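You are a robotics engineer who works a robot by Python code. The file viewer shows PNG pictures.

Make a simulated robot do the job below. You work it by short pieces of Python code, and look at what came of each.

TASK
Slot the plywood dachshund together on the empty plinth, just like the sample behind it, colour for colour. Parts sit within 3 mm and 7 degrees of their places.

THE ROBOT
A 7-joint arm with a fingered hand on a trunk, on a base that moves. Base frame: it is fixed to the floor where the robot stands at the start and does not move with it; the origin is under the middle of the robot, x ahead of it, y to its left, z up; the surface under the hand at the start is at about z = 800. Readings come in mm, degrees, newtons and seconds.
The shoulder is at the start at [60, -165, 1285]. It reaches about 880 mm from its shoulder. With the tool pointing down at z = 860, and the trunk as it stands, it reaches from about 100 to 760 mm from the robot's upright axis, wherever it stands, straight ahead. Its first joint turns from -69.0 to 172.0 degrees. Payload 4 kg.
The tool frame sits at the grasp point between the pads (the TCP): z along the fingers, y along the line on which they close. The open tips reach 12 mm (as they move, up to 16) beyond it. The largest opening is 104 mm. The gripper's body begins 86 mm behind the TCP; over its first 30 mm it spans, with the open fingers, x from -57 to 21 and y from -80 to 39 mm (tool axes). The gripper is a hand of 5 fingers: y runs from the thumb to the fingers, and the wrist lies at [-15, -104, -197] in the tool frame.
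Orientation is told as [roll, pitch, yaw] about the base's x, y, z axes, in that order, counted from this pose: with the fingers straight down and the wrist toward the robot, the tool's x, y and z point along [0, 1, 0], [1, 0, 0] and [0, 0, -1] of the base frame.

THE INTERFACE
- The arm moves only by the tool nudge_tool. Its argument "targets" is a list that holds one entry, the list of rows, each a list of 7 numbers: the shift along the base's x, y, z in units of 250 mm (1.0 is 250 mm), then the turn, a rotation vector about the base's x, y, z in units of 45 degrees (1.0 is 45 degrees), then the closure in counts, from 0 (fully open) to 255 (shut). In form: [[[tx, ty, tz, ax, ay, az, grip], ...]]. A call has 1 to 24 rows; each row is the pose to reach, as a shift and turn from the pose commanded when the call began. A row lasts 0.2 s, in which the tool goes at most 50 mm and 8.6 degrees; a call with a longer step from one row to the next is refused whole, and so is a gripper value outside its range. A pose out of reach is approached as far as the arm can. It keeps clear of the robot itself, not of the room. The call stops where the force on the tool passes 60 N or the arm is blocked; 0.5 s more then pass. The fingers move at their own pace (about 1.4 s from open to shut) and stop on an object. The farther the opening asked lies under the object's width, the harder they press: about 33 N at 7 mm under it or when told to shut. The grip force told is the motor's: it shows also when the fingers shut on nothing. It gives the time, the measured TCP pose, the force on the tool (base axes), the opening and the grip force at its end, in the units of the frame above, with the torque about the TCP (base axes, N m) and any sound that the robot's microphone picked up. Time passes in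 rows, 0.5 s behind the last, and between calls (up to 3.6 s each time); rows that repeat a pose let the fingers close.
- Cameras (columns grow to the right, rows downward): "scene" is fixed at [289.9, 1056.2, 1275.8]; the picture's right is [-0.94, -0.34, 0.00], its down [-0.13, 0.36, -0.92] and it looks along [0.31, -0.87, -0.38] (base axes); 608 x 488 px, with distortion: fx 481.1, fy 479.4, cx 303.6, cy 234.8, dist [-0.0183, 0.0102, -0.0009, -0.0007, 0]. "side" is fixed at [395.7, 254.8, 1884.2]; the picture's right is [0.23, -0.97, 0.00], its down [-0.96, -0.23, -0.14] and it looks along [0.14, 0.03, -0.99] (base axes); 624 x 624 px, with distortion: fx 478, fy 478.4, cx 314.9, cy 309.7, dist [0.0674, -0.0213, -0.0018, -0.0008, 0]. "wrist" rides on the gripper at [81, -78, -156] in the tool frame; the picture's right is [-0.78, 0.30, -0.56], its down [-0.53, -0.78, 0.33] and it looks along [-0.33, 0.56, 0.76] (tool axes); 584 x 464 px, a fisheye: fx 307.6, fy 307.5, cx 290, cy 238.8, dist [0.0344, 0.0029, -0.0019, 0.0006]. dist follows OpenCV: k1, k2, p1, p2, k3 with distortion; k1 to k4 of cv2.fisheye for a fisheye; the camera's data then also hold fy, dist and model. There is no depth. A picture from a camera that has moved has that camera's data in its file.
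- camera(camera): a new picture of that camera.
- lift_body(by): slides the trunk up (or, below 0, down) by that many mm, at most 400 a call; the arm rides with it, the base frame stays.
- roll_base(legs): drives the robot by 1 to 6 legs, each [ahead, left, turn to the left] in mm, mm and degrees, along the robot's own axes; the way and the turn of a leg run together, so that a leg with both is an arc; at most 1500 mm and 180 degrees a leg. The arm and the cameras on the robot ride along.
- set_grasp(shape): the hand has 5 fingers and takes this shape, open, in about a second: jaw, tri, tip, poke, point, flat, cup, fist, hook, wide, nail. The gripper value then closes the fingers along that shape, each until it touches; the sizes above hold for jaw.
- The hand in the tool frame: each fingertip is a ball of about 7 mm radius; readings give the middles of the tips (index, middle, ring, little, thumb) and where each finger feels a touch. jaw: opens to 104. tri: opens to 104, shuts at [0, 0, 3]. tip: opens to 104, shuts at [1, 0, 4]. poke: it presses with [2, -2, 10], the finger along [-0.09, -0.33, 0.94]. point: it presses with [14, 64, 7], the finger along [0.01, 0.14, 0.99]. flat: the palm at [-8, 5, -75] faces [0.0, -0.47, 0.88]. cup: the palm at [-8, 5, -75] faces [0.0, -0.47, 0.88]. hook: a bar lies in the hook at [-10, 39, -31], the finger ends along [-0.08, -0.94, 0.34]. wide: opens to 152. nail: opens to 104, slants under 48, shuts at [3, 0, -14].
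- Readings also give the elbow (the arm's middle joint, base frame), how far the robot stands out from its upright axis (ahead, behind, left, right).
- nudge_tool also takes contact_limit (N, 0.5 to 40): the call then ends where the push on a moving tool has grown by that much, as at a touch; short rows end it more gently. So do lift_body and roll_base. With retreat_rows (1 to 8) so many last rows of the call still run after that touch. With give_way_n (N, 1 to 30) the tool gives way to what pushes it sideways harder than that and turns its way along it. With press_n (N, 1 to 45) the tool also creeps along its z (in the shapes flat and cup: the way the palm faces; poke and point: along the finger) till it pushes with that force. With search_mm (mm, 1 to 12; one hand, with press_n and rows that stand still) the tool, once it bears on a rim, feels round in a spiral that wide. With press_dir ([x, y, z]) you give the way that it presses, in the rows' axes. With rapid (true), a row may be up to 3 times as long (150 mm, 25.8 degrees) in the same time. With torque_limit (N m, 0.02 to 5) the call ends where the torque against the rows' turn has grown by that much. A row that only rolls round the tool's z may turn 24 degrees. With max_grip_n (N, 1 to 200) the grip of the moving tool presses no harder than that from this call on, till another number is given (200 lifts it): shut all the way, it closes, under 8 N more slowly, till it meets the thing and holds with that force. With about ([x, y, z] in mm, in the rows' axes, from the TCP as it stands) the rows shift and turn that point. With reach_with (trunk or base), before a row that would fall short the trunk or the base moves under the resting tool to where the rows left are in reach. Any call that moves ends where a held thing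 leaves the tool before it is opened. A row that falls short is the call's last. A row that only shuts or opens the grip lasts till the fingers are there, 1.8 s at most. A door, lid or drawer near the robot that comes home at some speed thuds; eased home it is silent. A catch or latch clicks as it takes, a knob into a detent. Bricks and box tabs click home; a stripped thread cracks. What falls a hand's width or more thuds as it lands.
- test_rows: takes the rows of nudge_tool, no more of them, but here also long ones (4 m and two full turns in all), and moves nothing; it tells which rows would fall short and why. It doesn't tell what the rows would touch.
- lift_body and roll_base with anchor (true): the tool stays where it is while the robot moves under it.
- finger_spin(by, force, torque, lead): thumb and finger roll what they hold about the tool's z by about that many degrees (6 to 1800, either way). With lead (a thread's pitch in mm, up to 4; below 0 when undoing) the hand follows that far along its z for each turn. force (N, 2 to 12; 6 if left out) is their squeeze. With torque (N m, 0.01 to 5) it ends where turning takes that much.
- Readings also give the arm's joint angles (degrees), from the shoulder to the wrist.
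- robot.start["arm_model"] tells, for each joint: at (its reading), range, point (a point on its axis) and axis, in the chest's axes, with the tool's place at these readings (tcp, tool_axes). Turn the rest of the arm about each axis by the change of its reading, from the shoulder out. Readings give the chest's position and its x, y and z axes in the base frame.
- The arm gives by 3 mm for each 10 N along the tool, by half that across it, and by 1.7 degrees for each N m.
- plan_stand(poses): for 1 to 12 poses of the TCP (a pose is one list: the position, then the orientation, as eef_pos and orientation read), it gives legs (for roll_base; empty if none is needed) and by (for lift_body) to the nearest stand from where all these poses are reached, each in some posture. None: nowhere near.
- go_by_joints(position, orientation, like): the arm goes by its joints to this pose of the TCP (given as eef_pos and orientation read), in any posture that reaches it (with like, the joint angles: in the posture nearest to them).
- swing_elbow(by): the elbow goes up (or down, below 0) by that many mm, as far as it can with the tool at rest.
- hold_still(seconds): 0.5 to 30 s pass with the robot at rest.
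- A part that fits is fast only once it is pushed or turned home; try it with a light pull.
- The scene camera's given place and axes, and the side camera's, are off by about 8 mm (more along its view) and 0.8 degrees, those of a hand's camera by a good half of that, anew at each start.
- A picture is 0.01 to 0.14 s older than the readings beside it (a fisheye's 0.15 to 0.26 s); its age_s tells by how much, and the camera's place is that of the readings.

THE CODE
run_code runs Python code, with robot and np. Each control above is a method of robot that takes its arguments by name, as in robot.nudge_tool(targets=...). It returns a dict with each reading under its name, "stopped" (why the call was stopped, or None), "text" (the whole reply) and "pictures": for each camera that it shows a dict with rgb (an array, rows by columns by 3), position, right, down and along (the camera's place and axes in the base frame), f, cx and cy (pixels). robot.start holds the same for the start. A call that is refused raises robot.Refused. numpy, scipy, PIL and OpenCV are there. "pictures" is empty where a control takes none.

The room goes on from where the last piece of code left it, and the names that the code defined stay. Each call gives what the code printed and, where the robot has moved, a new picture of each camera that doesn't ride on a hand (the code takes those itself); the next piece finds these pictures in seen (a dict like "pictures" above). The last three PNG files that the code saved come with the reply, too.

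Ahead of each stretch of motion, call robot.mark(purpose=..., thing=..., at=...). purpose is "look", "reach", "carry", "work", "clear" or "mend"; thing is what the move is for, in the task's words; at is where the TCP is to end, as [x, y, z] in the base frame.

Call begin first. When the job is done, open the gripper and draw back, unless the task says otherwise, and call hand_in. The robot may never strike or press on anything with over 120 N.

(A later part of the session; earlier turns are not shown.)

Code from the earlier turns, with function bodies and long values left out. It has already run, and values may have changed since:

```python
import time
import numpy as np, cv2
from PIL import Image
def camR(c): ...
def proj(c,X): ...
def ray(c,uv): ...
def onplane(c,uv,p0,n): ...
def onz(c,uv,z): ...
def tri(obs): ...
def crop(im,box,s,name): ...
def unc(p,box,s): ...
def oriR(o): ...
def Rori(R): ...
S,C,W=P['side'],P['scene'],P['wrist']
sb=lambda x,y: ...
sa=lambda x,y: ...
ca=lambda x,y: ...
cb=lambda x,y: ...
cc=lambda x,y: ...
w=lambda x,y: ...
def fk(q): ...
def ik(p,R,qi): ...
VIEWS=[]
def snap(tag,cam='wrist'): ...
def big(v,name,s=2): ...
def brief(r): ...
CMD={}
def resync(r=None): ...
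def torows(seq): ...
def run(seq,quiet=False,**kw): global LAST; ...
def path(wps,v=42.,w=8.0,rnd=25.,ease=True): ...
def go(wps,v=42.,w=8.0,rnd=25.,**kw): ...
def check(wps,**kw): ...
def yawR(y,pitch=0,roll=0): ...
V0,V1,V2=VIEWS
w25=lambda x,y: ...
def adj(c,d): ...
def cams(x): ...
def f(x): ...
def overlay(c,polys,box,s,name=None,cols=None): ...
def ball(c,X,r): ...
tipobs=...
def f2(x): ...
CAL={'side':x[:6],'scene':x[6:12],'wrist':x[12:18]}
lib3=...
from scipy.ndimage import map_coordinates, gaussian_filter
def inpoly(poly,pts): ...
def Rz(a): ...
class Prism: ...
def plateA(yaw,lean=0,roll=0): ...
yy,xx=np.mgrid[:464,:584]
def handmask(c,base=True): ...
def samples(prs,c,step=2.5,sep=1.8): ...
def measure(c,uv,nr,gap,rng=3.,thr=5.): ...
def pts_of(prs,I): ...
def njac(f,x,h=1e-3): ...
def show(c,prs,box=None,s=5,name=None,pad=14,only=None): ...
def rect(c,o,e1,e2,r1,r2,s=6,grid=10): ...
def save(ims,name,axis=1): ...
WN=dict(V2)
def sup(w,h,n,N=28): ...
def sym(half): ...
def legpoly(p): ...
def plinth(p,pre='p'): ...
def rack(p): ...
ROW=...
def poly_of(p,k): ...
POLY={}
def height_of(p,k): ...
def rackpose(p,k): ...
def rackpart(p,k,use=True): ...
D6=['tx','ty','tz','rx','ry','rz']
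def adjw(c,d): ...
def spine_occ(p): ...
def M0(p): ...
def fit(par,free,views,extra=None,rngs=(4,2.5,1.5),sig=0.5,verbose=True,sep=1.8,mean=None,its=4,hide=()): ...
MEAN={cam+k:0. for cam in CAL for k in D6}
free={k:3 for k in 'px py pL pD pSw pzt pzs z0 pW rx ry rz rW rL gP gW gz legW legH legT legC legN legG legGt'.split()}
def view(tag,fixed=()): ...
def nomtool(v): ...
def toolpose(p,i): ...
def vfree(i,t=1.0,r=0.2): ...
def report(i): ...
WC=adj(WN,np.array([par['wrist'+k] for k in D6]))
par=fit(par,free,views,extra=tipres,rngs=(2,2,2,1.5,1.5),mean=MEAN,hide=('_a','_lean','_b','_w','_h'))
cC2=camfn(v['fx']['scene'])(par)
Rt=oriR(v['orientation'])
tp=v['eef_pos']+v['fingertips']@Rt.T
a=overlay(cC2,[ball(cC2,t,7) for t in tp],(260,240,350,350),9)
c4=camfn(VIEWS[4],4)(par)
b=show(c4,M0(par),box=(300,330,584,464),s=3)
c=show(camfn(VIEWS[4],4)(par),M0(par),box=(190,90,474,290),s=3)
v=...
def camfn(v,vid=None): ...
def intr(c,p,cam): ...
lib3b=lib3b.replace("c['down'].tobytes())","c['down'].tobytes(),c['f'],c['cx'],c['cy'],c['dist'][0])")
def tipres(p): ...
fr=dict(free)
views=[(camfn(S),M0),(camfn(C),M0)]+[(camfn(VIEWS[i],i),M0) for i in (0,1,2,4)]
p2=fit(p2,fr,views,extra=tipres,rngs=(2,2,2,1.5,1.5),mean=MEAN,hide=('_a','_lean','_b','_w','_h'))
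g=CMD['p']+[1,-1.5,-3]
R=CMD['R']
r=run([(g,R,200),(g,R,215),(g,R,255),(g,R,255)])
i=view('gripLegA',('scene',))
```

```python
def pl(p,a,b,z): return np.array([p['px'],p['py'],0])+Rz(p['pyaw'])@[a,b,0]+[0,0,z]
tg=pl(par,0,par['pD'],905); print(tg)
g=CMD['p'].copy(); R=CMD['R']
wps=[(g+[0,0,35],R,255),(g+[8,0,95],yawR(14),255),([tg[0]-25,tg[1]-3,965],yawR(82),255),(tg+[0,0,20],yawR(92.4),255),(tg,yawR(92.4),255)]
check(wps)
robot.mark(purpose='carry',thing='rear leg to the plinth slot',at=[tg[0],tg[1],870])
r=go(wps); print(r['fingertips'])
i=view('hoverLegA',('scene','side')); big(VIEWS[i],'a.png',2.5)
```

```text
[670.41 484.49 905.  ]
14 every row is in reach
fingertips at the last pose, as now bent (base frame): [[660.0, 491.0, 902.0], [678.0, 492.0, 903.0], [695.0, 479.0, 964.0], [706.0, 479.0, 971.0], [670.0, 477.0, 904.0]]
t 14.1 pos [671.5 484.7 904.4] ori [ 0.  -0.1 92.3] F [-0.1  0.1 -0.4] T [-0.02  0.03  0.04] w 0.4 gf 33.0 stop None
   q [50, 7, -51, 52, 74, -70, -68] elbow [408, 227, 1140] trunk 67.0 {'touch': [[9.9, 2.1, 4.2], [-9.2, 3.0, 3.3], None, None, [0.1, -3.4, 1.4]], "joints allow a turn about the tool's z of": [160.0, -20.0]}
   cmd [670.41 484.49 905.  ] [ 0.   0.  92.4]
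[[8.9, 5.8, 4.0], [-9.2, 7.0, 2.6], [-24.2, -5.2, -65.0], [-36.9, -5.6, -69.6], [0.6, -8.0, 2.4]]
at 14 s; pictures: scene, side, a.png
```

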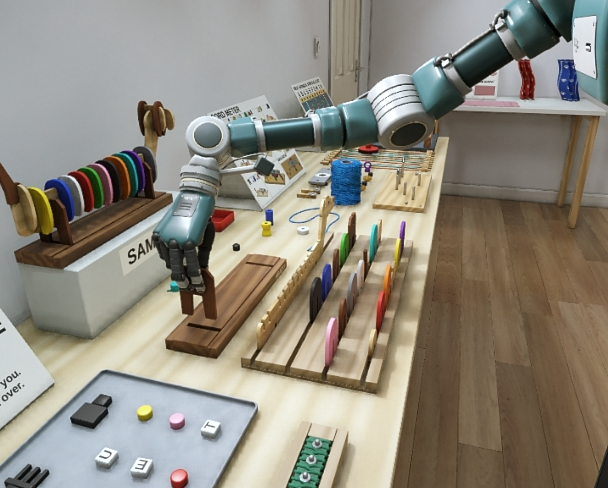

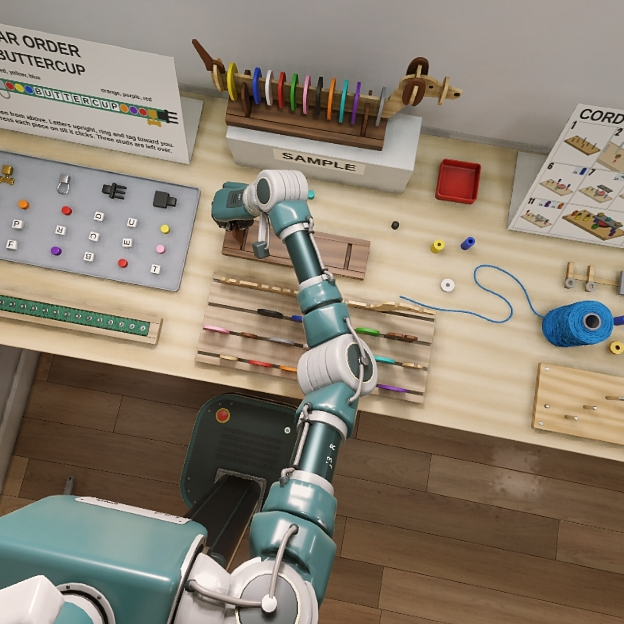

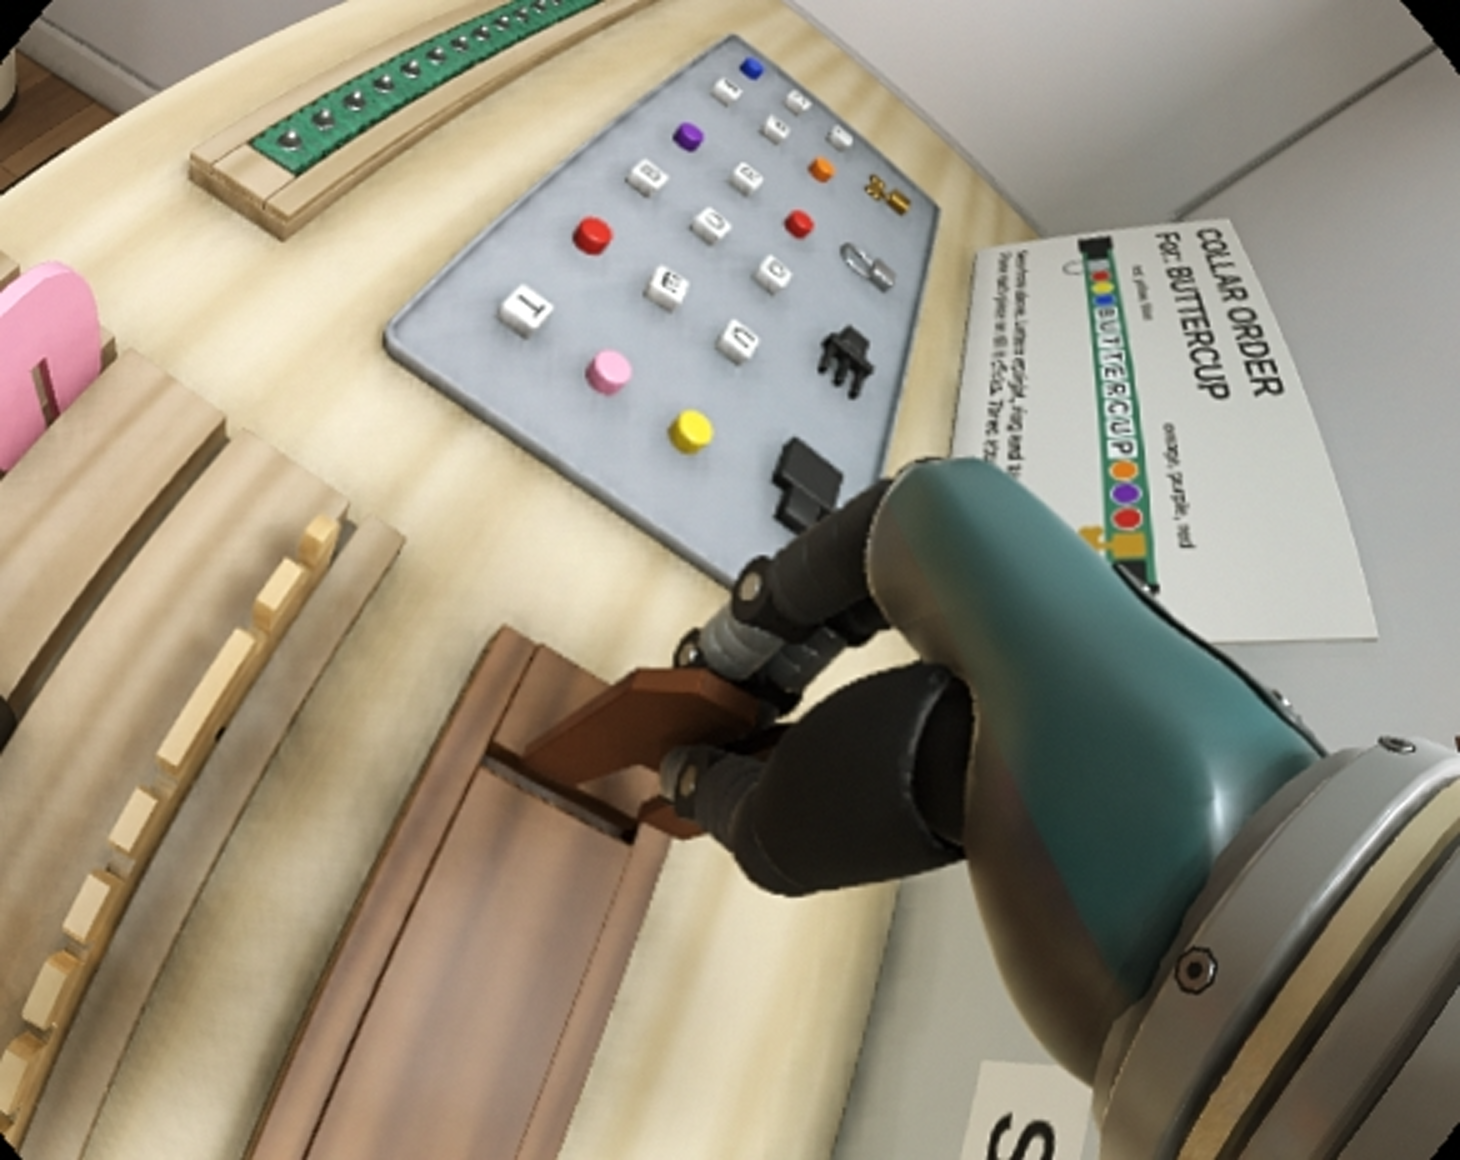

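```python
v5=VIEWS[5]; v6=VIEWS[6]
c=camfn(v5['fx']['scene'])(par); Rt=oriR(v5['orientation']); e=v5['eef_pos']
a=rect(c,e+Rt@[17,0,0],-Rt[:,1],-Rt[:,2],(-60,70),(-30,130),5,10)
c=camfn(v6['fx']['scene'])(par); Rt=oriR(v6['orientation']); e=v6['eef_pos']
b=rect(c,e+Rt@[0,3,0],Rt[:,0],-Rt[:,2],(-70,60),(-100,60),5,10)
save([a,b],'a.png')
crop(v6['rgb'],(180,230,340,360),8,'b.png')
```

```text
at 14 s; pictures: a.png, b.png
```

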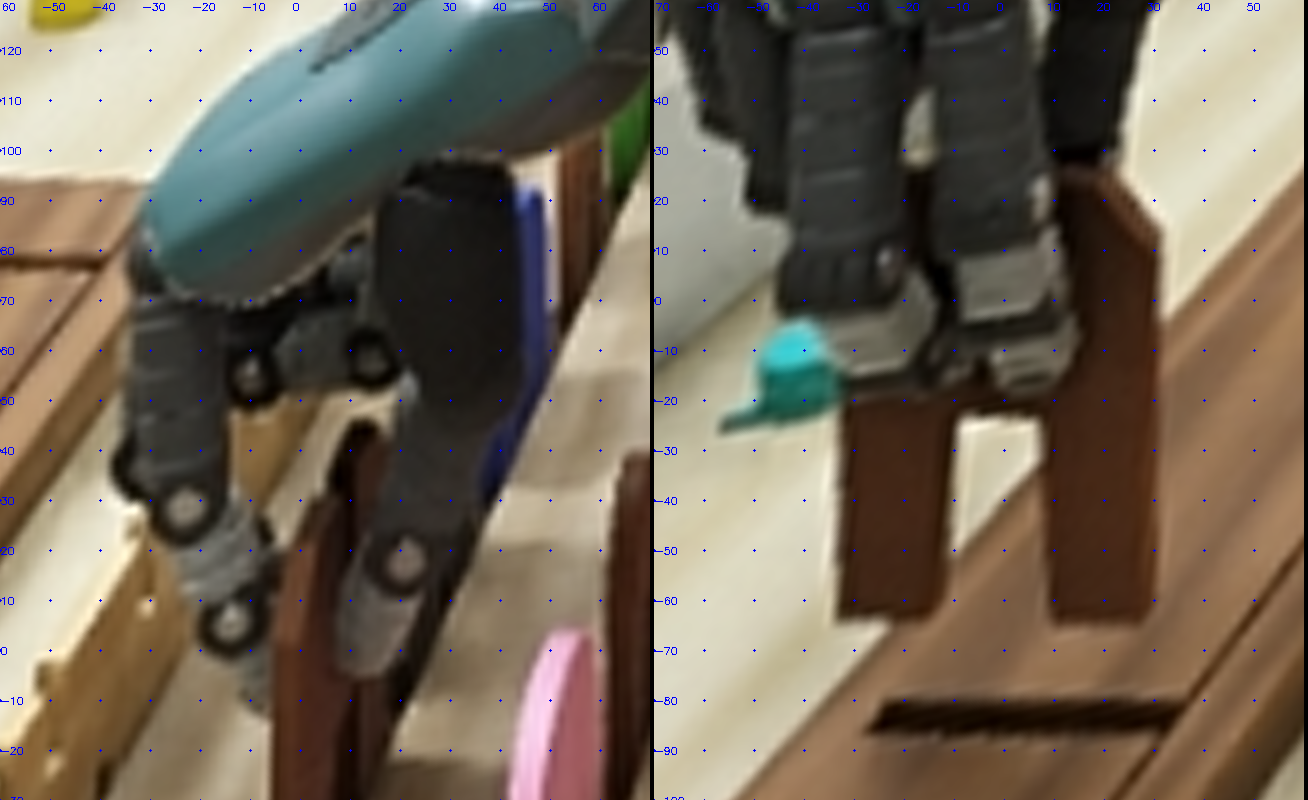

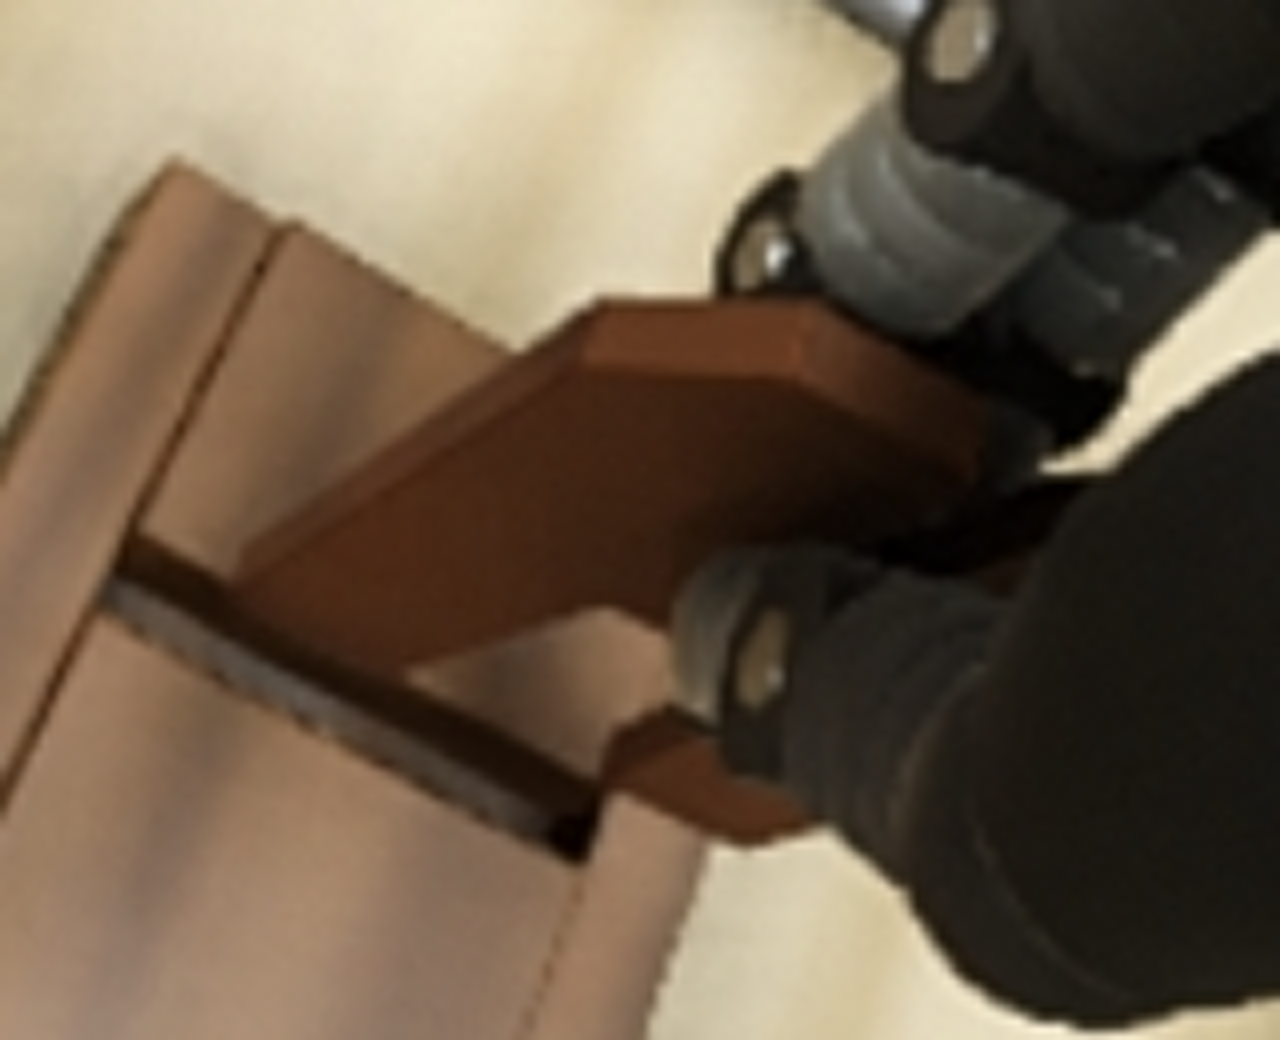

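```python
lib6=r'''
def legpoly(p):
    H,Wd=p['legH'],p['legW']/2
    return sym([(p['legG'],-p['legGt']),(p['legG'],-H),(Wd-2,-H),(Wd,-H+2.5),(Wd,-p['legC']),(p['legT'],0),(p['slotW']+p['cham'],0),(p['slotW'],-p['chamH']),(p['slotW'],-p['legN'])])
NOTCH={'rump':-2,'yellow':-1,'blue':1,'white':2,'red':3,'green':4,'pink':5,'black':6,'orange':7,'teal':8,'purple':9,'grey':11}
def notch_b(p,k):
    """b of a notch from the midpoint between the leg notches"""
    if k=='head': return p['spHb']
    if k=='snout': return p['spSb']
    return (5-NOTCH[k])*p['pitch']
def spinepoly(p):
    """origin: top of the back, midway between the legs"""
    w,c,ch,d,H=p['slotW'],p['cham'],p['chamH'],p['spN'],p['spH']; T=p['spT']; pts=[(T-8,-H),(T-2.5,-H+3),(T,-H+9),(T,-9),(T-2.5,-3),(T-8,0)]
    for k in NOTCH:
        b=notch_b(p,k); pts+=[(b+w+c,0),(b+w,-ch),(b+w,-d),(b-w,-d),(b-w,-ch),(b-w-c,0)]
    hb,hz,sb_,sz=p['spHb'],p['spHz'],p['spSb'],p['spSz']; e=p['spHt']; n=p['spNk']
    pts+=[(n,0),(n-13.5,49),(n-12.5,60),(n-15,68),(n-22,e-6),(hb+w+c,e-1),(hb+w,e-3),(hb+w,hz),(hb-w,hz),(hb-w,e-2),(hb-w-c,e),(hb-20,e-2),(hb-30,e-7),(hb-37,e-12),
          (sb_+w+c,p['spSt']+1),(sb_+w,p['spSt']-1),(sb_+w,sz),(sb_-w,sz),(sb_-w,p['spSt']-3),(sb_-w-c,p['spSt']-1),(p['spE']+2,58),(p['spE'],54),(p['spE'],45),(p['spE']+8,38),(p['spE']+68,34),(p['spK'],-H)]
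    for b in(-5*p['pitch'],5*p['pitch']): pts+=[(b-w-c,-H),(b-w,-H+ch),(b-w,-H+p['spL']),(b+w,-H+p['spL']),(b+w,-H+ch),(b+w+c,-H)]
    return np.array(pts)
POLY['spine']=spinepoly
def heldpose(p,t): return np.array([p[t+'x'],p[t+'y'],p[t+'z']]),plateA(p[t+'yaw'],p[t+'lean'],p[t+'roll'])
def freepart(p,k,t,use=True):
    o,A=heldpose(p,t); return Prism(poly_of(p,k),o,A,p['th'],k,use=use)
def setpose(p,t,o,yaw,lean=0,roll=0): p.update({t+'x':o[0],t+'y':o[1],t+'z':o[2],t+'yaw':yaw,t+'lean':lean,t+'roll':roll})
def posefree(t,a=3,r=4): return {t+k:(a if k in 'xyz' else r) for k in('x','y','z','yaw','lean','roll')}
def caps(ft):
    ft=np.array(ft); out=[]
    for j in range(4):
        t=ft[j]
        if t[2]>-30:
            k=np.array([t[0]-(0,2,3,4)[j],20,-78]); pip=np.array([t[0],23+(t[1]-6)*0.6,-28]); dip=t+[0,8,-10]
            out+=[(t+[0,0,2],dip,9),(dip,pip,10),(pip,k,11.5)]
        else: out+=[(np.array([t[0],18,-48.]),np.array([t[0],-3,-48.]),11),(np.array([t[0],18,-48.]),np.array([t[0],20,-80.]),11)]
    t=ft[4]; ip=t+[0,-8,-14]; m=np.array([2,-26+(t[1]+8)*.4,-48])
    out+=[(t+[0,0,2],ip,10.5),(ip,m,12),(m,np.array([4,-26,-88.]),17)]
    for x in(5,-18,-40): out+=[(np.array([x,14,-88.]),np.array([x*.7-5,-65,-140.]),21)]
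    out+=[(np.array([-15,-65,-145.]),np.array([-15,-104,-197.]),50),(np.array([81,-78,-156.]),np.array([85,-85,-170.]),22)]
    return out
def addhandmask(c,v,p):
    """mask the hand of wrist view v in the fixed picture c"""
    cc=camfn(c)(p); R=oriR(v['orientation']); e=v['eef_pos']; polys=[]
    segs=[(e+R@a,e+R@b,r) for a,b,r in caps(v['fingertips'])]
    J=fk(v['joint angles'])[2]+v['chest position']; segs+=[(J[5],J[3],60),(J[3],J[1],65),(J[5],J[6],55)]
    for a,b,r in segs:
        uv=np.vstack([proj(cc,ball(cc,a,r+1)),proj(cc,ball(cc,b,r+1))]); polys.append(cv2.convexHull(uv.astype(np.int32))[:,0])
    c['maskpoly']=polys
def handmask(c):
    if '_mask' in c: return c['_mask']
    m=np.zeros(c['rgb'].shape[:2],np.uint8)
    if c.get('cam')=='wrist':
        m|=HM2
        for a,b,r in caps(c['fingertips'])[:-5]:
            uv=np.vstack([proj(WC,ball(WC,a,r-.5)),proj(WC,ball(WC,b,r-.5))]); cv2.fillPoly(m,[cv2.convexHull(uv.astype(np.int32))[:,0]],1)
    for p in c.get('maskpoly',[]): cv2.fillPoly(m,[np.array(p,np.int32)],1)
    m[:4]=1;m[-4:]=1;m[:,:4]=1;m[:,-4:]=1
    return m
HM2=np.zeros((464,584),np.uint8)
cv2.fillPoly(HM2,[(np.array([[860,560],[880,470],[920,450],[1000,455],[1130,560],[1335,745],[1400,725],[1470,740],[1470,1170],[1085,1170],[1085,1090],[1010,1030],[955,885],[900,860],[880,680],[860,640]])/2.5).astype(np.int32)],1)
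HM2[np.hypot(xx-290,yy-238.8)>335]=1
NOUSE={'tail','head','rump'}
def rackmodel(gone=()):
    gone=set(gone)
    return lambda p: plinth(p)+rack(p)+[rackpart(p,k,use=k not in NOUSE) for k in ROW if k not in gone]
'''
open('lib6.py','w').write(lib6); exec(lib6)
par.update(pitch=24.1,spN=18,spH=54.5,spT=186,spHb=-194,spHz=62,spSb=-246,spSz=50,spHt=81,spSt=65,spNk=-155,spE=-277,spK=-168,spL=20,spine_b=45.5,spine_a=0,spine_lean=0,spine_roll=0,spine_yaw=0)
WC=adj(WN,np.array([par['wrist'+k] for k in D6]))
MA=rackmodel(); MB=rackmodel(['legA'])
p2=fit(par,vfree(6,3,.5),[(camfn(VIEWS[6],6),MB)],rngs=(8,5,3,2,1.5))
p2=fit(p2,vfree(5,3,.5),[(camfn(VIEWS[5],5),MB)],rngs=(8,5,3,2,1.5))
par=p2; report(5); report(6)
t,R=toolpose(par,6); setpose(par,'h6',t+R@[-1.5,0,-26],92.4+3)
c6=VIEWS[6]['fx']['scene']; addhandmask(c6,VIEWS[6],par)
M6=lambda p: MB(p)+[freepart(p,'legA','h6')]
par=fit(par,posefree('h6'),[(camfn(VIEWS[6],6),M6),(camfn(c6),M6)],rngs=(6,4,3,2,1.5))
a=show(camfn(VIEWS[6],6)(par),M6(par),box=(0,90,340,464),s=3.5)
b=show(camfn(c6)(par),M6(par),box=(160,250,250,365),s=6)
save([a,b],'a.png')
```

```text
v6tx=1.79(0.09) v6ty=0.50(0.22) v6tz=-2.03(0.14) v6rx=-0.21(0.12) v6ry=0.32(0.05) v6rz=0.02(0.03)
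  edges n/med: [(1051, 0.32)]
v5tx=-0.82(0.03) v5ty=1.69(0.11) v5tz=-3.72(0.11) v5rx=0.16(0.10) v5ry=0.09(0.03) v5rz=0.10(0.02)
  edges n/med: [(1058, 0.16)]
5 gripLegA vis [505.56 457.69 865.97] [-0.04  0.3   2.46] | vis-read [-0.44  2.19 -3.63] [0.06 0.   0.06] | vis-camdata [-0.83  1.69 -3.72] [0.16 0.08 0.1 ] | vis-cmd (array([-0.27,  2.83, -3.03]), array([-0.04,  0.3 ,  0.06]))
6 hoverLegA vis [671.53 487.48 903.24] [ 0.39  0.09 92.38] | vis-read [ 0.03  2.78 -1.16] [0.39 0.19 0.08] | vis-camdata [ 1.79  0.5  -2.03] [0.33 0.2  0.02] | vis-cmd (array([ 1.12,  2.99, -1.76]), array([ 0.39,  0.09, -0.02]))
h6x=673.35(0.34) h6y=489.18(0.55) h6z=931.24(0.44) h6yaw=97.17(0.76) h6lean=3.62(0.46) h6roll=-0.50(0.39)
  edges n/med: [(1124, 0.32), (1315, 0.17)]
at 14 s; pictures: a.png
```

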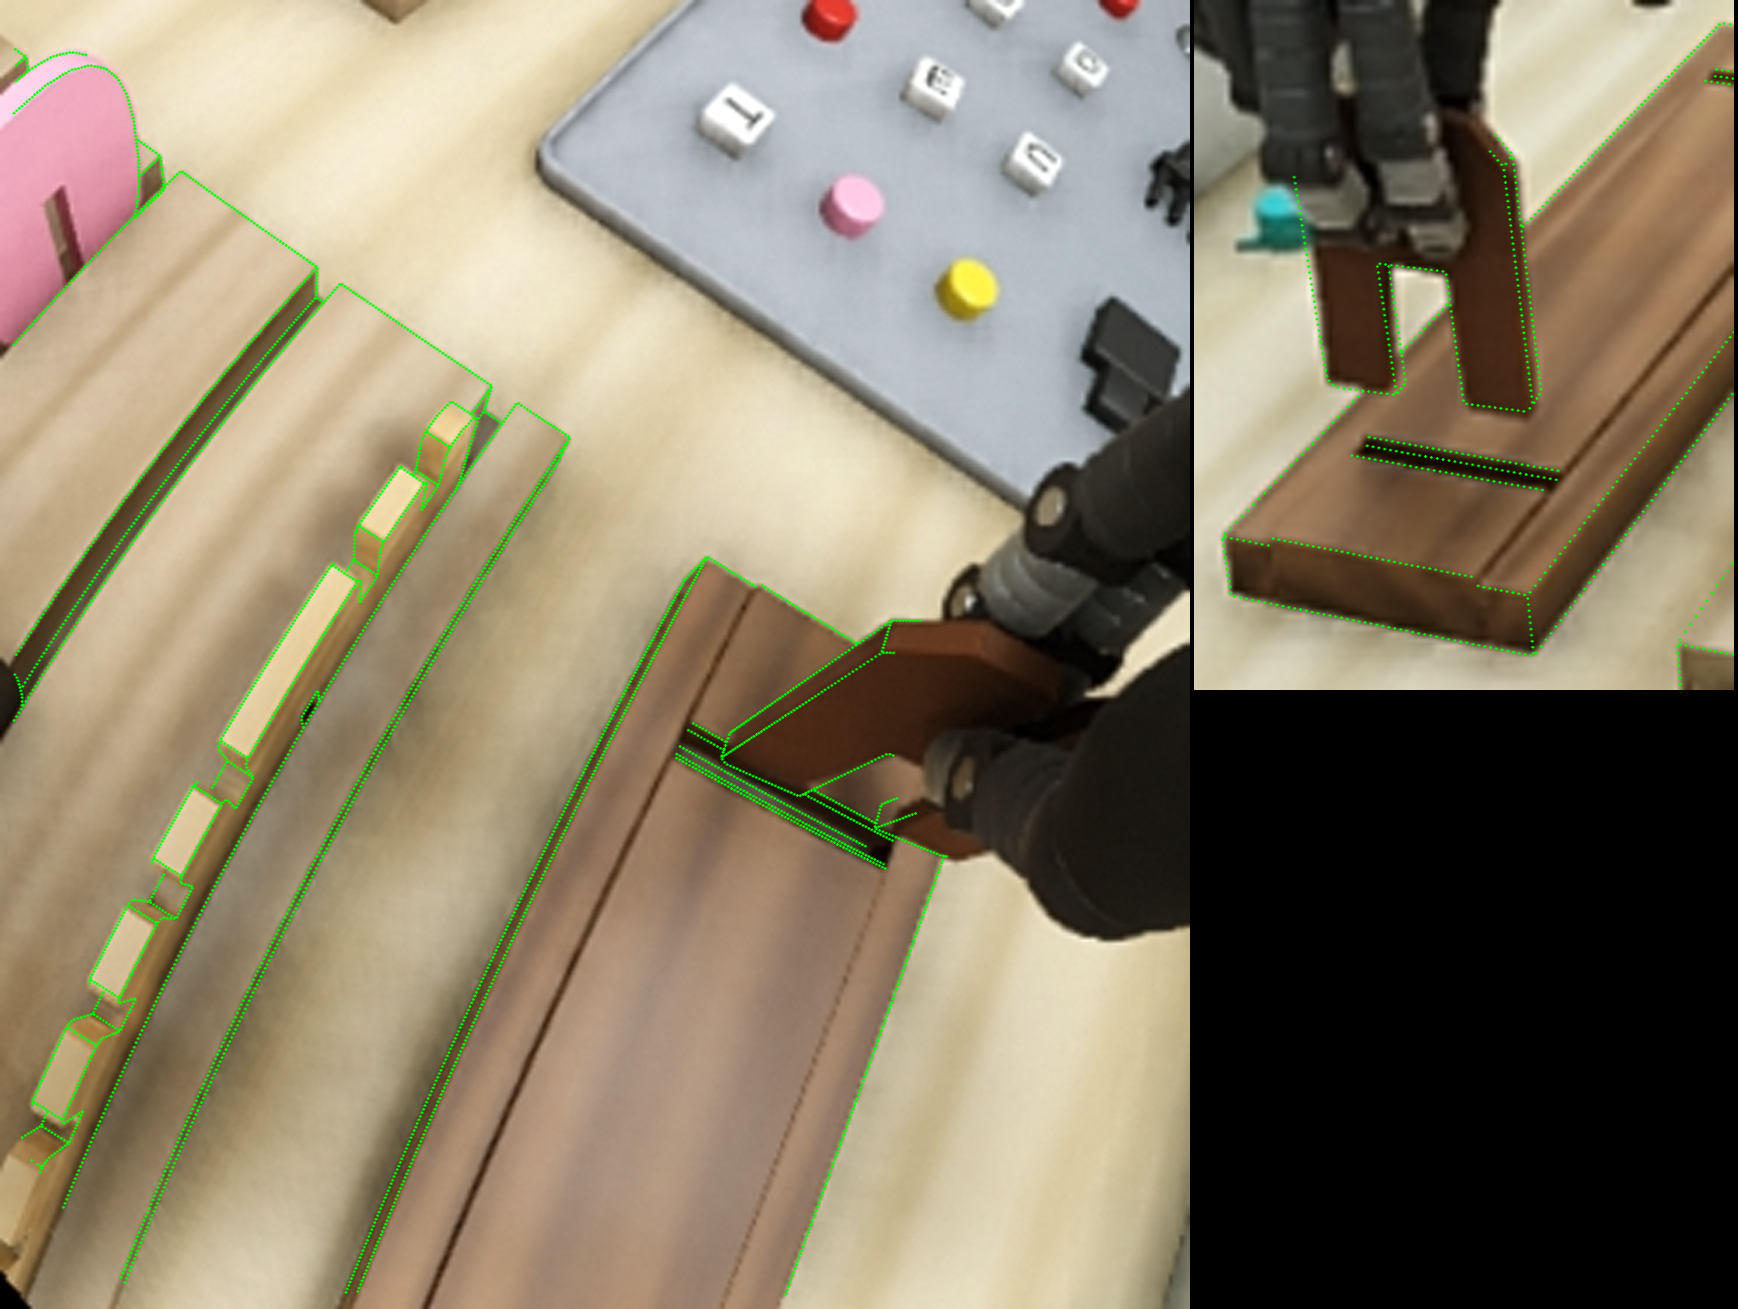

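```python
LAST=robot.hold_still(seconds=0.5); brief(LAST)
i=view('hoverLegA2',('scene','side')); print(i,VIEWS[i]['age_s'],VIEWS[i]['position'],VIEWS[6]['position'])
for k in D6: par[f'v7{k}']=par[f'v6{k}']
par=fit(par,vfree(7,5,.5),[(camfn(VIEWS[7],7),MB)],rngs=(8,5,3,2,1.5))
c7=VIEWS[7]['fx']['scene']; addhandmask(c7,VIEWS[7],par)
M6=lambda p: MB(p)+[freepart(p,'legA','h6')]
views=[(camfn(S),MA),(camfn(C),MA)]+[(camfn(VIEWS[i],i),MA) for i in (0,1,2,4)]+[(camfn(VIEWS[5],5),MB),(camfn(VIEWS[7],7),M6),(camfn(c7),M6)]
free.update(vfree(0,1.2,.15)); free.update(vfree(1,3,.2)); free.update(vfree(2,10,.5)); free.update(vfree(4,10,.5)); free.update(vfree(5,.8,.12)); free.update(vfree(7,.8,.12))
free.update(posefree('h6',5,5)); free.update({k:2 for k in 'spN spH spT spHb spHz spSb spSz spHt spSt spNk spE spK spL spine_b'.split()}); free.update(pitch=.3,cham=.5,chamH=.5,spine_a=.3,spine_lean=1)
t=time.time(); par=fit(par,free,views,extra=tipres,rngs=(3,2,2,1.5,1.5),mean=MEAN,hide=('_a','_lean','_w','_h')); print(time.time()-t)
for i in (0,1,2,4,5,7): report(i)
```

```text
t 14.6 pos [670.2 485.3 905.4] ori [-0.1  0.  92.3] F [ 0.   0.2 -0.1] T [-0.03 -0.04 -0.03] w 0.4 gf 33.0 stop None
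   q [50, 7, -51, 52, 74, -69, -68] elbow [410, 224, 1140] trunk 67.0 {'mean force': [0.07, -0.17, 0.05], 'touch': [[9.5, 2.1, 4.0], [-9.8, 3.2, 2.6], None, None, [0.3, -2.5, 1.7]]}
7 0.238 [ 592.6  404.6 1060.6] [ 592.2  405.4 1061.2]
v7tx=1.08(0.09) v7ty=1.21(0.21) v7tz=-3.02(0.14) v7rx=-0.12(0.12) v7ry=0.23(0.05) v7rz=-0.06(0.03)
  edges n/med: [(1053, 0.32)]
px=675.18(0.82) py=363.00(0.67) pL=165.22(0.32) pD=120.29(0.25) pSw=4.64(0.14) pzt=821.95(1.45) pzs=819.44(1.45) z0=800.35(1.46) pW=44.76(0.10) rx=486.68(0.80) ry=272.56(0.69) rz=819.50(1.44) rW=102.29(0.20) rL=255.07(0.45) gP=55.03(0.10) gW=3.83(0.02) gz=805.78(1.47) legW=59.88(0.30) legH=90.46(0.51) legT=19.85(0.28) legC=13.63(0.62) legN=22.22(1.08) legG=9.89(0.29) legGt=48.06(0.66) pyaw=2.51(0.13) ryaw=2.42(0.13) th=6.02(0.04) sn=2.63(0.07) slotW=3.46(0.08) sidetx=-2.11(3.35) sidety=-1.00(1.88) sidetz=-0.63(1.97) siderx=0.28(0.10) sidery=-0.21(0.17) siderz=-0.43(0.13) scenetx=5.69(1.67) scenety=5.28(1.35) scenetz=5.14(1.50) scenerx=0.65(0.04) scenery=0.27(0.12) scenerz=-0.56(0.06) wristtx=5.00(0.61) wristty=-0.59(0.63) wristtz=0.94(1.30) wristrx=-0.18(0.11) wristry=0.00(0.09) wristrz=-0.14(0.12) v0tx=0.11(1.05) v0ty=-1.08(0.90) v0tz=1.20(0.67) v0rx=-0.06(0.10) v0ry=-0.07(0.10) v0rz=-0.04(0.08) v1tx=0.50(0.67) v1ty=3.07(0.81) v1tz=0.66(0.65) v1rx=-0.09(0.11) v1ry=-0.15(0.09) v1rz=0.09(0.07) v2tx=0.42(0.63) v2ty=-2.29(0.71) v2tz=0.11(0.57) v2rx=0.11(0.11) v2ry=0.06(0.09) v2rz=0.04(0.07) legA_b=180.19(0.36) black_b=108.84(0.46) blue_b=36.45(0.68) earA_b=-36.35(0.68) green_b=-108.17(0.45) legB_b=-180.16(0.39) pink_b=216.06(0.43) earB_b=144.35(0.55) grey_b=71.68(0.75) white_b=-0.01(0.81) teal_b=-144.39(0.62) snout_b=180.09(0.57) red_b=107.86(0.53) orange_b=35.51(1.14) yellow_b=-107.13(1.86) purple_b=-179.80(1.71) ear_n=2.26(0.21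) snout_n=2.52(0.27) v4tx=1.08(0.61) v4ty=-1.08(0.69) v4tz=7.21(0.53) v4rx=-0.11(0.13) v4ry=-0.02(0.08) v4rz=-0.08(0.07) v5tx=-0.21(0.61) v5ty=0.41(0.67) v5tz=-0.68(0.53) v5rx=0.09(0.09) v5ry=0.06(0.08) v5rz=0.06(0.07) v7tx=0.21(0.65) v7ty=-0.02(0.75) v7tz=0.10(0.53) v7rx=-0.03(0.10) v7ry=-0.00(0.09) v7rz=-0.08(0.07) h6x=672.46(0.84) h6y=486.47(0.83) h6z=932.52(1.47) h6yaw=94.38(0.62) h6lean=2.50(0.42) h6roll=-1.73(0.40) spN=17.95(0.29) spH=54.89(0.30) spT=185.07(0.41) spHb=-193.68(0.60) spHz=62.19(1.16) spSb=-245.68(1.09) spSz=51.39(1.23) spHt=82.02(0.52) spSt=65.23(0.94) spNk=-154.53(0.46) spE=-276.21(0.65) spK=-165.82(1.08) spL=20.65(1.51) spine_b=44.87(0.22) pitch=24.07(0.05) cham=1.29(0.12) chamH=2.18(0.46)
  edges n/med: [(1713, 0.19), (1319, 0.15), (1098, 0.13), (1711, 0.17), (1503, 0.17), (1134, 0.15), (1054, 0.15), (1134, 0.18), (1328, 0.16)]
69.63993811607361
0 start vis [ 499.89  -66.4  1065.55] [ 0.01  0.04 -0.04] | vis-read [-0.01  0.4   1.05] [-0.09  0.04 -0.14] | vis-camdata [ 0.11 -1.08  1.2 ] [-0.06 -0.07 -0.04] | vis-cmd 
1 stand vis [ 579.63  353.01 1130.  ] [0.02 0.15 0.12] | vis-read [0.93 2.41 0.3 ] [-0.18  0.15  0.02] | vis-camdata [0.5  3.07 0.66] [-0.09 -0.15  0.09] | vis-cmd 
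2 aboveLegA vis [502.04 452.84 999.95] [0.01 0.36 2.44] | vis-read [ 1.04 -0.26 -0.65] [0.11 0.06 0.04] | vis-camdata [ 0.42 -2.29  0.12] [0.11 0.06 0.04] | vis-cmd (array([ 2.04,  0.84, -0.05]), array([0.01, 0.36, 0.04]))
4 atLegA2 vis [504.7  456.71 879.4 ] [-0.19  0.44  2.48] | vis-read [1.6  1.21 6.6 ] [-0.09  0.04  0.08] | vis-camdata [ 1.09 -1.09  7.2 ] [-0.11 -0.02 -0.08] | vis-cmd (array([-0.12,  0.35,  7.4 ]), array([-0.19,  0.44,  0.08]))
5 gripLegA vis [506.18 456.41 869.01] [-0.12  0.28  2.43] | vis-read [ 0.18  0.91 -0.59] [-0.02 -0.02  0.03] | vis-camdata [-0.21  0.41 -0.68] [0.09 0.06 0.06] | vis-cmd (array([0.35, 1.55, 0.01]), array([-0.12,  0.28,  0.03]))
7 hoverLegA2 vis [670.53 485.76 904.65] [ 0.    0.06 92.27] | vis-read [ 0.33  0.46 -0.75] [ 0.1   0.06 -0.03] | vis-camdata [ 0.21 -0.02  0.1 ] [-0.    0.03 -0.08] | vis-cmd (array([ 0.11,  1.27, -0.35]), array([ 0.  ,  0.06, -0.13]))
at 15 s; pictures: scene, side
```

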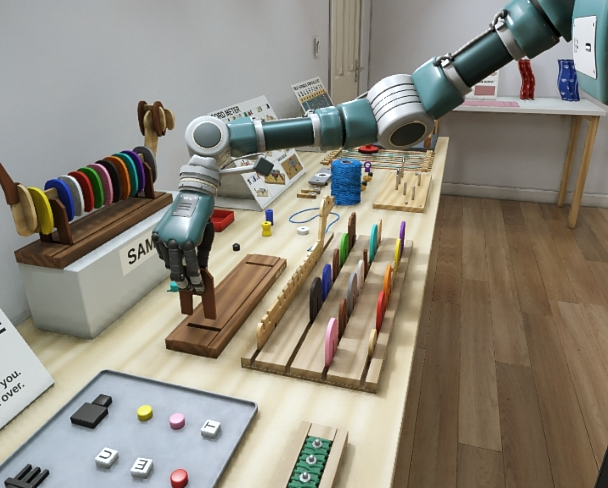

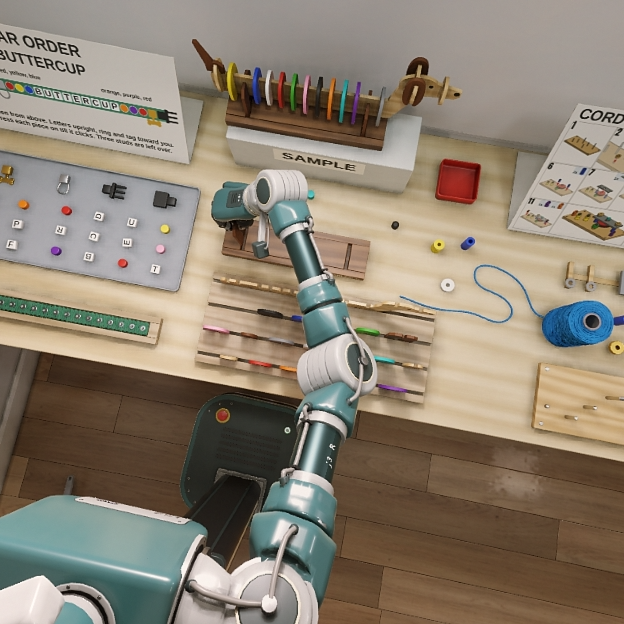

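```python
WC=adj(WN,np.array([par['wrist'+k] for k in D6]))
for k,a in dict(pD=120,pitch=24,gP=55,th=6).items(): par[k]=a; free.pop(k,None)
MEAN.update(z0=800); free['z0']=0.7
par=fit(par,free,views,extra=tipres,rngs=(1.5,1.5),mean=MEAN,hide=('_a','_lean','_w','_h','_b','v','sp'))
WC=adj(WN,np.array([par['wrist'+k] for k in D6]))
def describe(p,t,k,target,tyaw):
    o,A=heldpose(p,t); H=height_of(p,k); Q=Rz(p['pyaw'])
    print(' top-target',(o-target)@Q,' bottom-target',(o-A[:,1]*H-target)@Q,' yaw',round(p[t+'yaw']-tyaw,2),'lean',round(p[t+'lean'],2),'roll',round(p[t+'roll'],2))
describe(par,'h6','legA',pl(par,0,120,par['pzt']),par['pyaw']+90)
t,R=toolpose(par,7); o,A=heldpose(par,'h6'); print('in tool: top',R.T@(o-t),'axes',R.T@A)
a=show(camfn(VIEWS[7],7)(par),M6(par),box=(185,255,320,345),s=8)
b=show(camfn(c7)(par),M6(par),box=(170,262,230,338),s=10)
save([a,b],'a.png')
```

```text
px=675.08(0.67) py=363.09(0.66) pL=164.95(0.12) pSw=4.66(0.13) pzt=821.80(0.65) pzs=819.26(0.63) z0=800.18(0.62) pW=44.71(0.06) rx=486.76(0.73) ry=272.72(0.62) rz=819.27(0.63) rW=102.23(0.07) rL=254.75(0.15) gW=3.82(0.02) gz=805.68(0.67) legW=59.86(0.28) legH=90.26(0.47) legT=19.85(0.28) legC=13.71(0.64) legN=22.06(1.04) legG=9.98(0.29) legGt=48.09(0.65) pyaw=2.50(0.13) ryaw=2.42(0.12) sn=2.66(0.07) slotW=3.47(0.08) sidetx=-2.56(3.33) sidety=-1.32(1.87) sidetz=0.58(0.90) siderx=0.30(0.10) sidery=-0.23(0.17) siderz=-0.44(0.13) scenetx=5.72(1.65) scenety=5.41(0.86) scenetz=6.00(0.80) scenerx=0.66(0.04) scenery=0.27(0.12) scenerz=-0.57(0.06) wristtx=4.93(0.54) wristty=-0.55(0.55) wristtz=1.33(0.80) wristrx=-0.18(0.10) wristry=0.01(0.09) wristrz=-0.14(0.12) ear_n=2.25(0.21) snout_n=2.50(0.28) h6x=672.29(0.74) h6y=486.17(0.82) h6z=932.26(0.84) h6yaw=94.14(0.63) h6lean=2.36(0.42) h6roll=-1.91(0.41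) cham=1.29(0.12) chamH=2.41(0.44)
  edges n/med: [(1706, 0.2), (1320, 0.15), (1097, 0.13), (1726, 0.17), (1504, 0.17), (1150, 0.15), (1059, 0.14), (1137, 0.18), (1323, 0.16)]
 top-target [  2.59   3.08 110.46]  bottom-target [ 5.69 -0.55 20.33]  yaw 1.64 lean 2.36 roll -1.91
in tool: top [ -1.87   0.43 -27.72] axes [[ 1.    0.03  0.03]
 [-0.03  0.04  1.  ]
 [ 0.03 -1.    0.04]]
at 15 s; pictures: a.png
```

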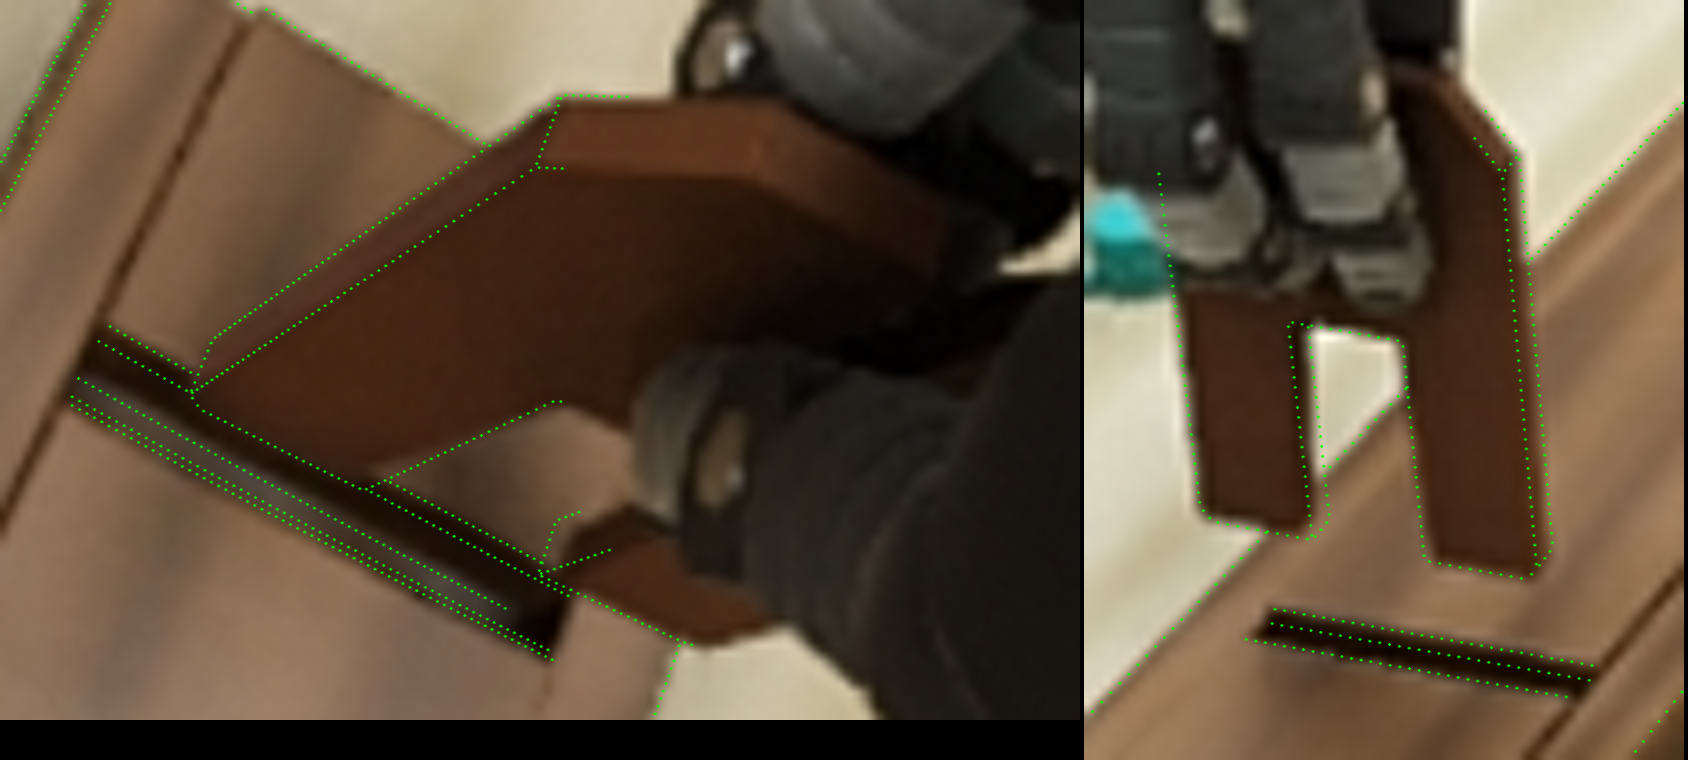

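```python
lib7=r'''
def legpoly(p):
    H,Wd=p['legH'],p['legW']/2
    return sym([(p['legG'],-p['legGt']),(p['legG2'],-H),(Wd-p['legF'],-H),(Wd,-H+p['legF']),(Wd,-p['legC']),(p['legT'],0),(p['slotW']+p['cham'],0),(p['slotW'],-p['chamH']),(p['slotW'],-p['legN'])])
def segdist(c0,X,a,b):
    """distance between segments c0->X (many) and a->b"""
    best=np.full(len(X),1e9); d=X-c0; L2=(d*d).sum(1); n=max(2,int(np.linalg.norm(b-a)/3)+1)
    for u in np.linspace(0,1,n):
        q=a+u*(b-a); t=np.clip((d@(q-c0))/L2,0,1); best=np.minimum(best,np.linalg.norm(c0+d*t[:,None]-q,axis=1))
    return best
def addhandmask(c,v,p=None):
    R=oriR(v['orientation']); e=v['eef_pos']
    segs=[(e+R@a,e+R@b,r+1) for a,b,r in caps(v['fingertips'])]
    J=fk(v['joint angles'])[2]+v['chest position']; segs+=[(J[5],J[3],60),(J[3],J[1],65),(J[5],J[6],55)]
    c['caps']=segs; c.pop('maskpoly',None)
def worldcaps(c):
    if c.get('cam')=='wrist':
        R=camR(c).T@camR(WC); e=c['position']-R@WC['position']
        return [(e+R@a,e+R@b,r) for a,b,r in caps(c['fingertips'])[:-5]]
    return c.get('caps',[])
def handmask(c):
    m=HM2.copy() if c.get('cam')=='wrist' else np.zeros(c['rgb'].shape[:2],np.uint8)
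    for p in c.get('maskpoly',[]): cv2.fillPoly(m,[np.array(p,np.int32)],1)
    m[:4]=1;m[-4:]=1;m[:,:4]=1;m[:,-4:]=1
    return m
'''
open('lib7.py','w').write(lib7); exec(lib7)
src=lib3[lib3.index('def samples'):lib3.index('def measure')]
src=src.replace("    t=proj(c,X+0.2*T)-uv","    for a,b,r in worldcaps(c):\n        ok=segdist(c['position'],X,a,b)>r; I,X,T,uv=I[ok],X[ok],T[ok],uv[ok]\n    t=proj(c,X+0.2*T)-uv")
open('lib7.py','a').write(src); exec(src)
addhandmask(c7,VIEWS[7]); par.update(legG=9,legG2=12,legF=2)
fr=posefree('h6',5,5); fr.update({k:2 for k in 'legG legG2 legF legGt legC legT legH legW legN'.split()})
vs=[views[1],views[4],views[5],views[7],views[8]]
par=fit(par,fr,vs,rngs=(3,2,2,1.5,1.5),sep=1.5)
describe(par,'h6','legA',pl(par,0,120,par['pzt']),par['pyaw']+90)
t,R=toolpose(par,7); o,A=heldpose(par,'h6'); print('in tool: top',R.T@(o-t),'axes',R.T@A)
a=show(camfn(VIEWS[7],7)(par),M6(par),box=(185,255,320,345),s=8)
b=show(camfn(c7)(par),M6(par),box=(170,262,230,338),s=10)
save([a,b],'a.png')
```

```text
h6x=672.19(0.29) h6y=485.93(0.29) h6z=931.85(0.35) h6yaw=93.82(0.54) h6lean=2.13(0.28) h6roll=-2.14(0.28) legG=9.19(0.37) legG2=11.93(0.38) legF=1.94(1.13) legGt=47.66(0.55) legC=13.31(0.53) legT=20.04(0.30) legH=89.91(0.23) legW=59.84(0.22) legN=21.91(1.01)
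  edges n/med: [(1466, 0.15), (1568, 0.17), (1241, 0.16), (1209, 0.18), (1500, 0.16)]
 top-target [  2.48   2.85 110.05]  bottom-target [ 5.91 -0.41 20.26]  yaw 1.32 lean 2.13 roll -2.14
in tool: top [ -1.76   0.2  -27.31] axes [[ 1.    0.04  0.03]
 [-0.03  0.04  1.  ]
 [ 0.04 -1.    0.04]]
at 15 s; pictures: a.png
```

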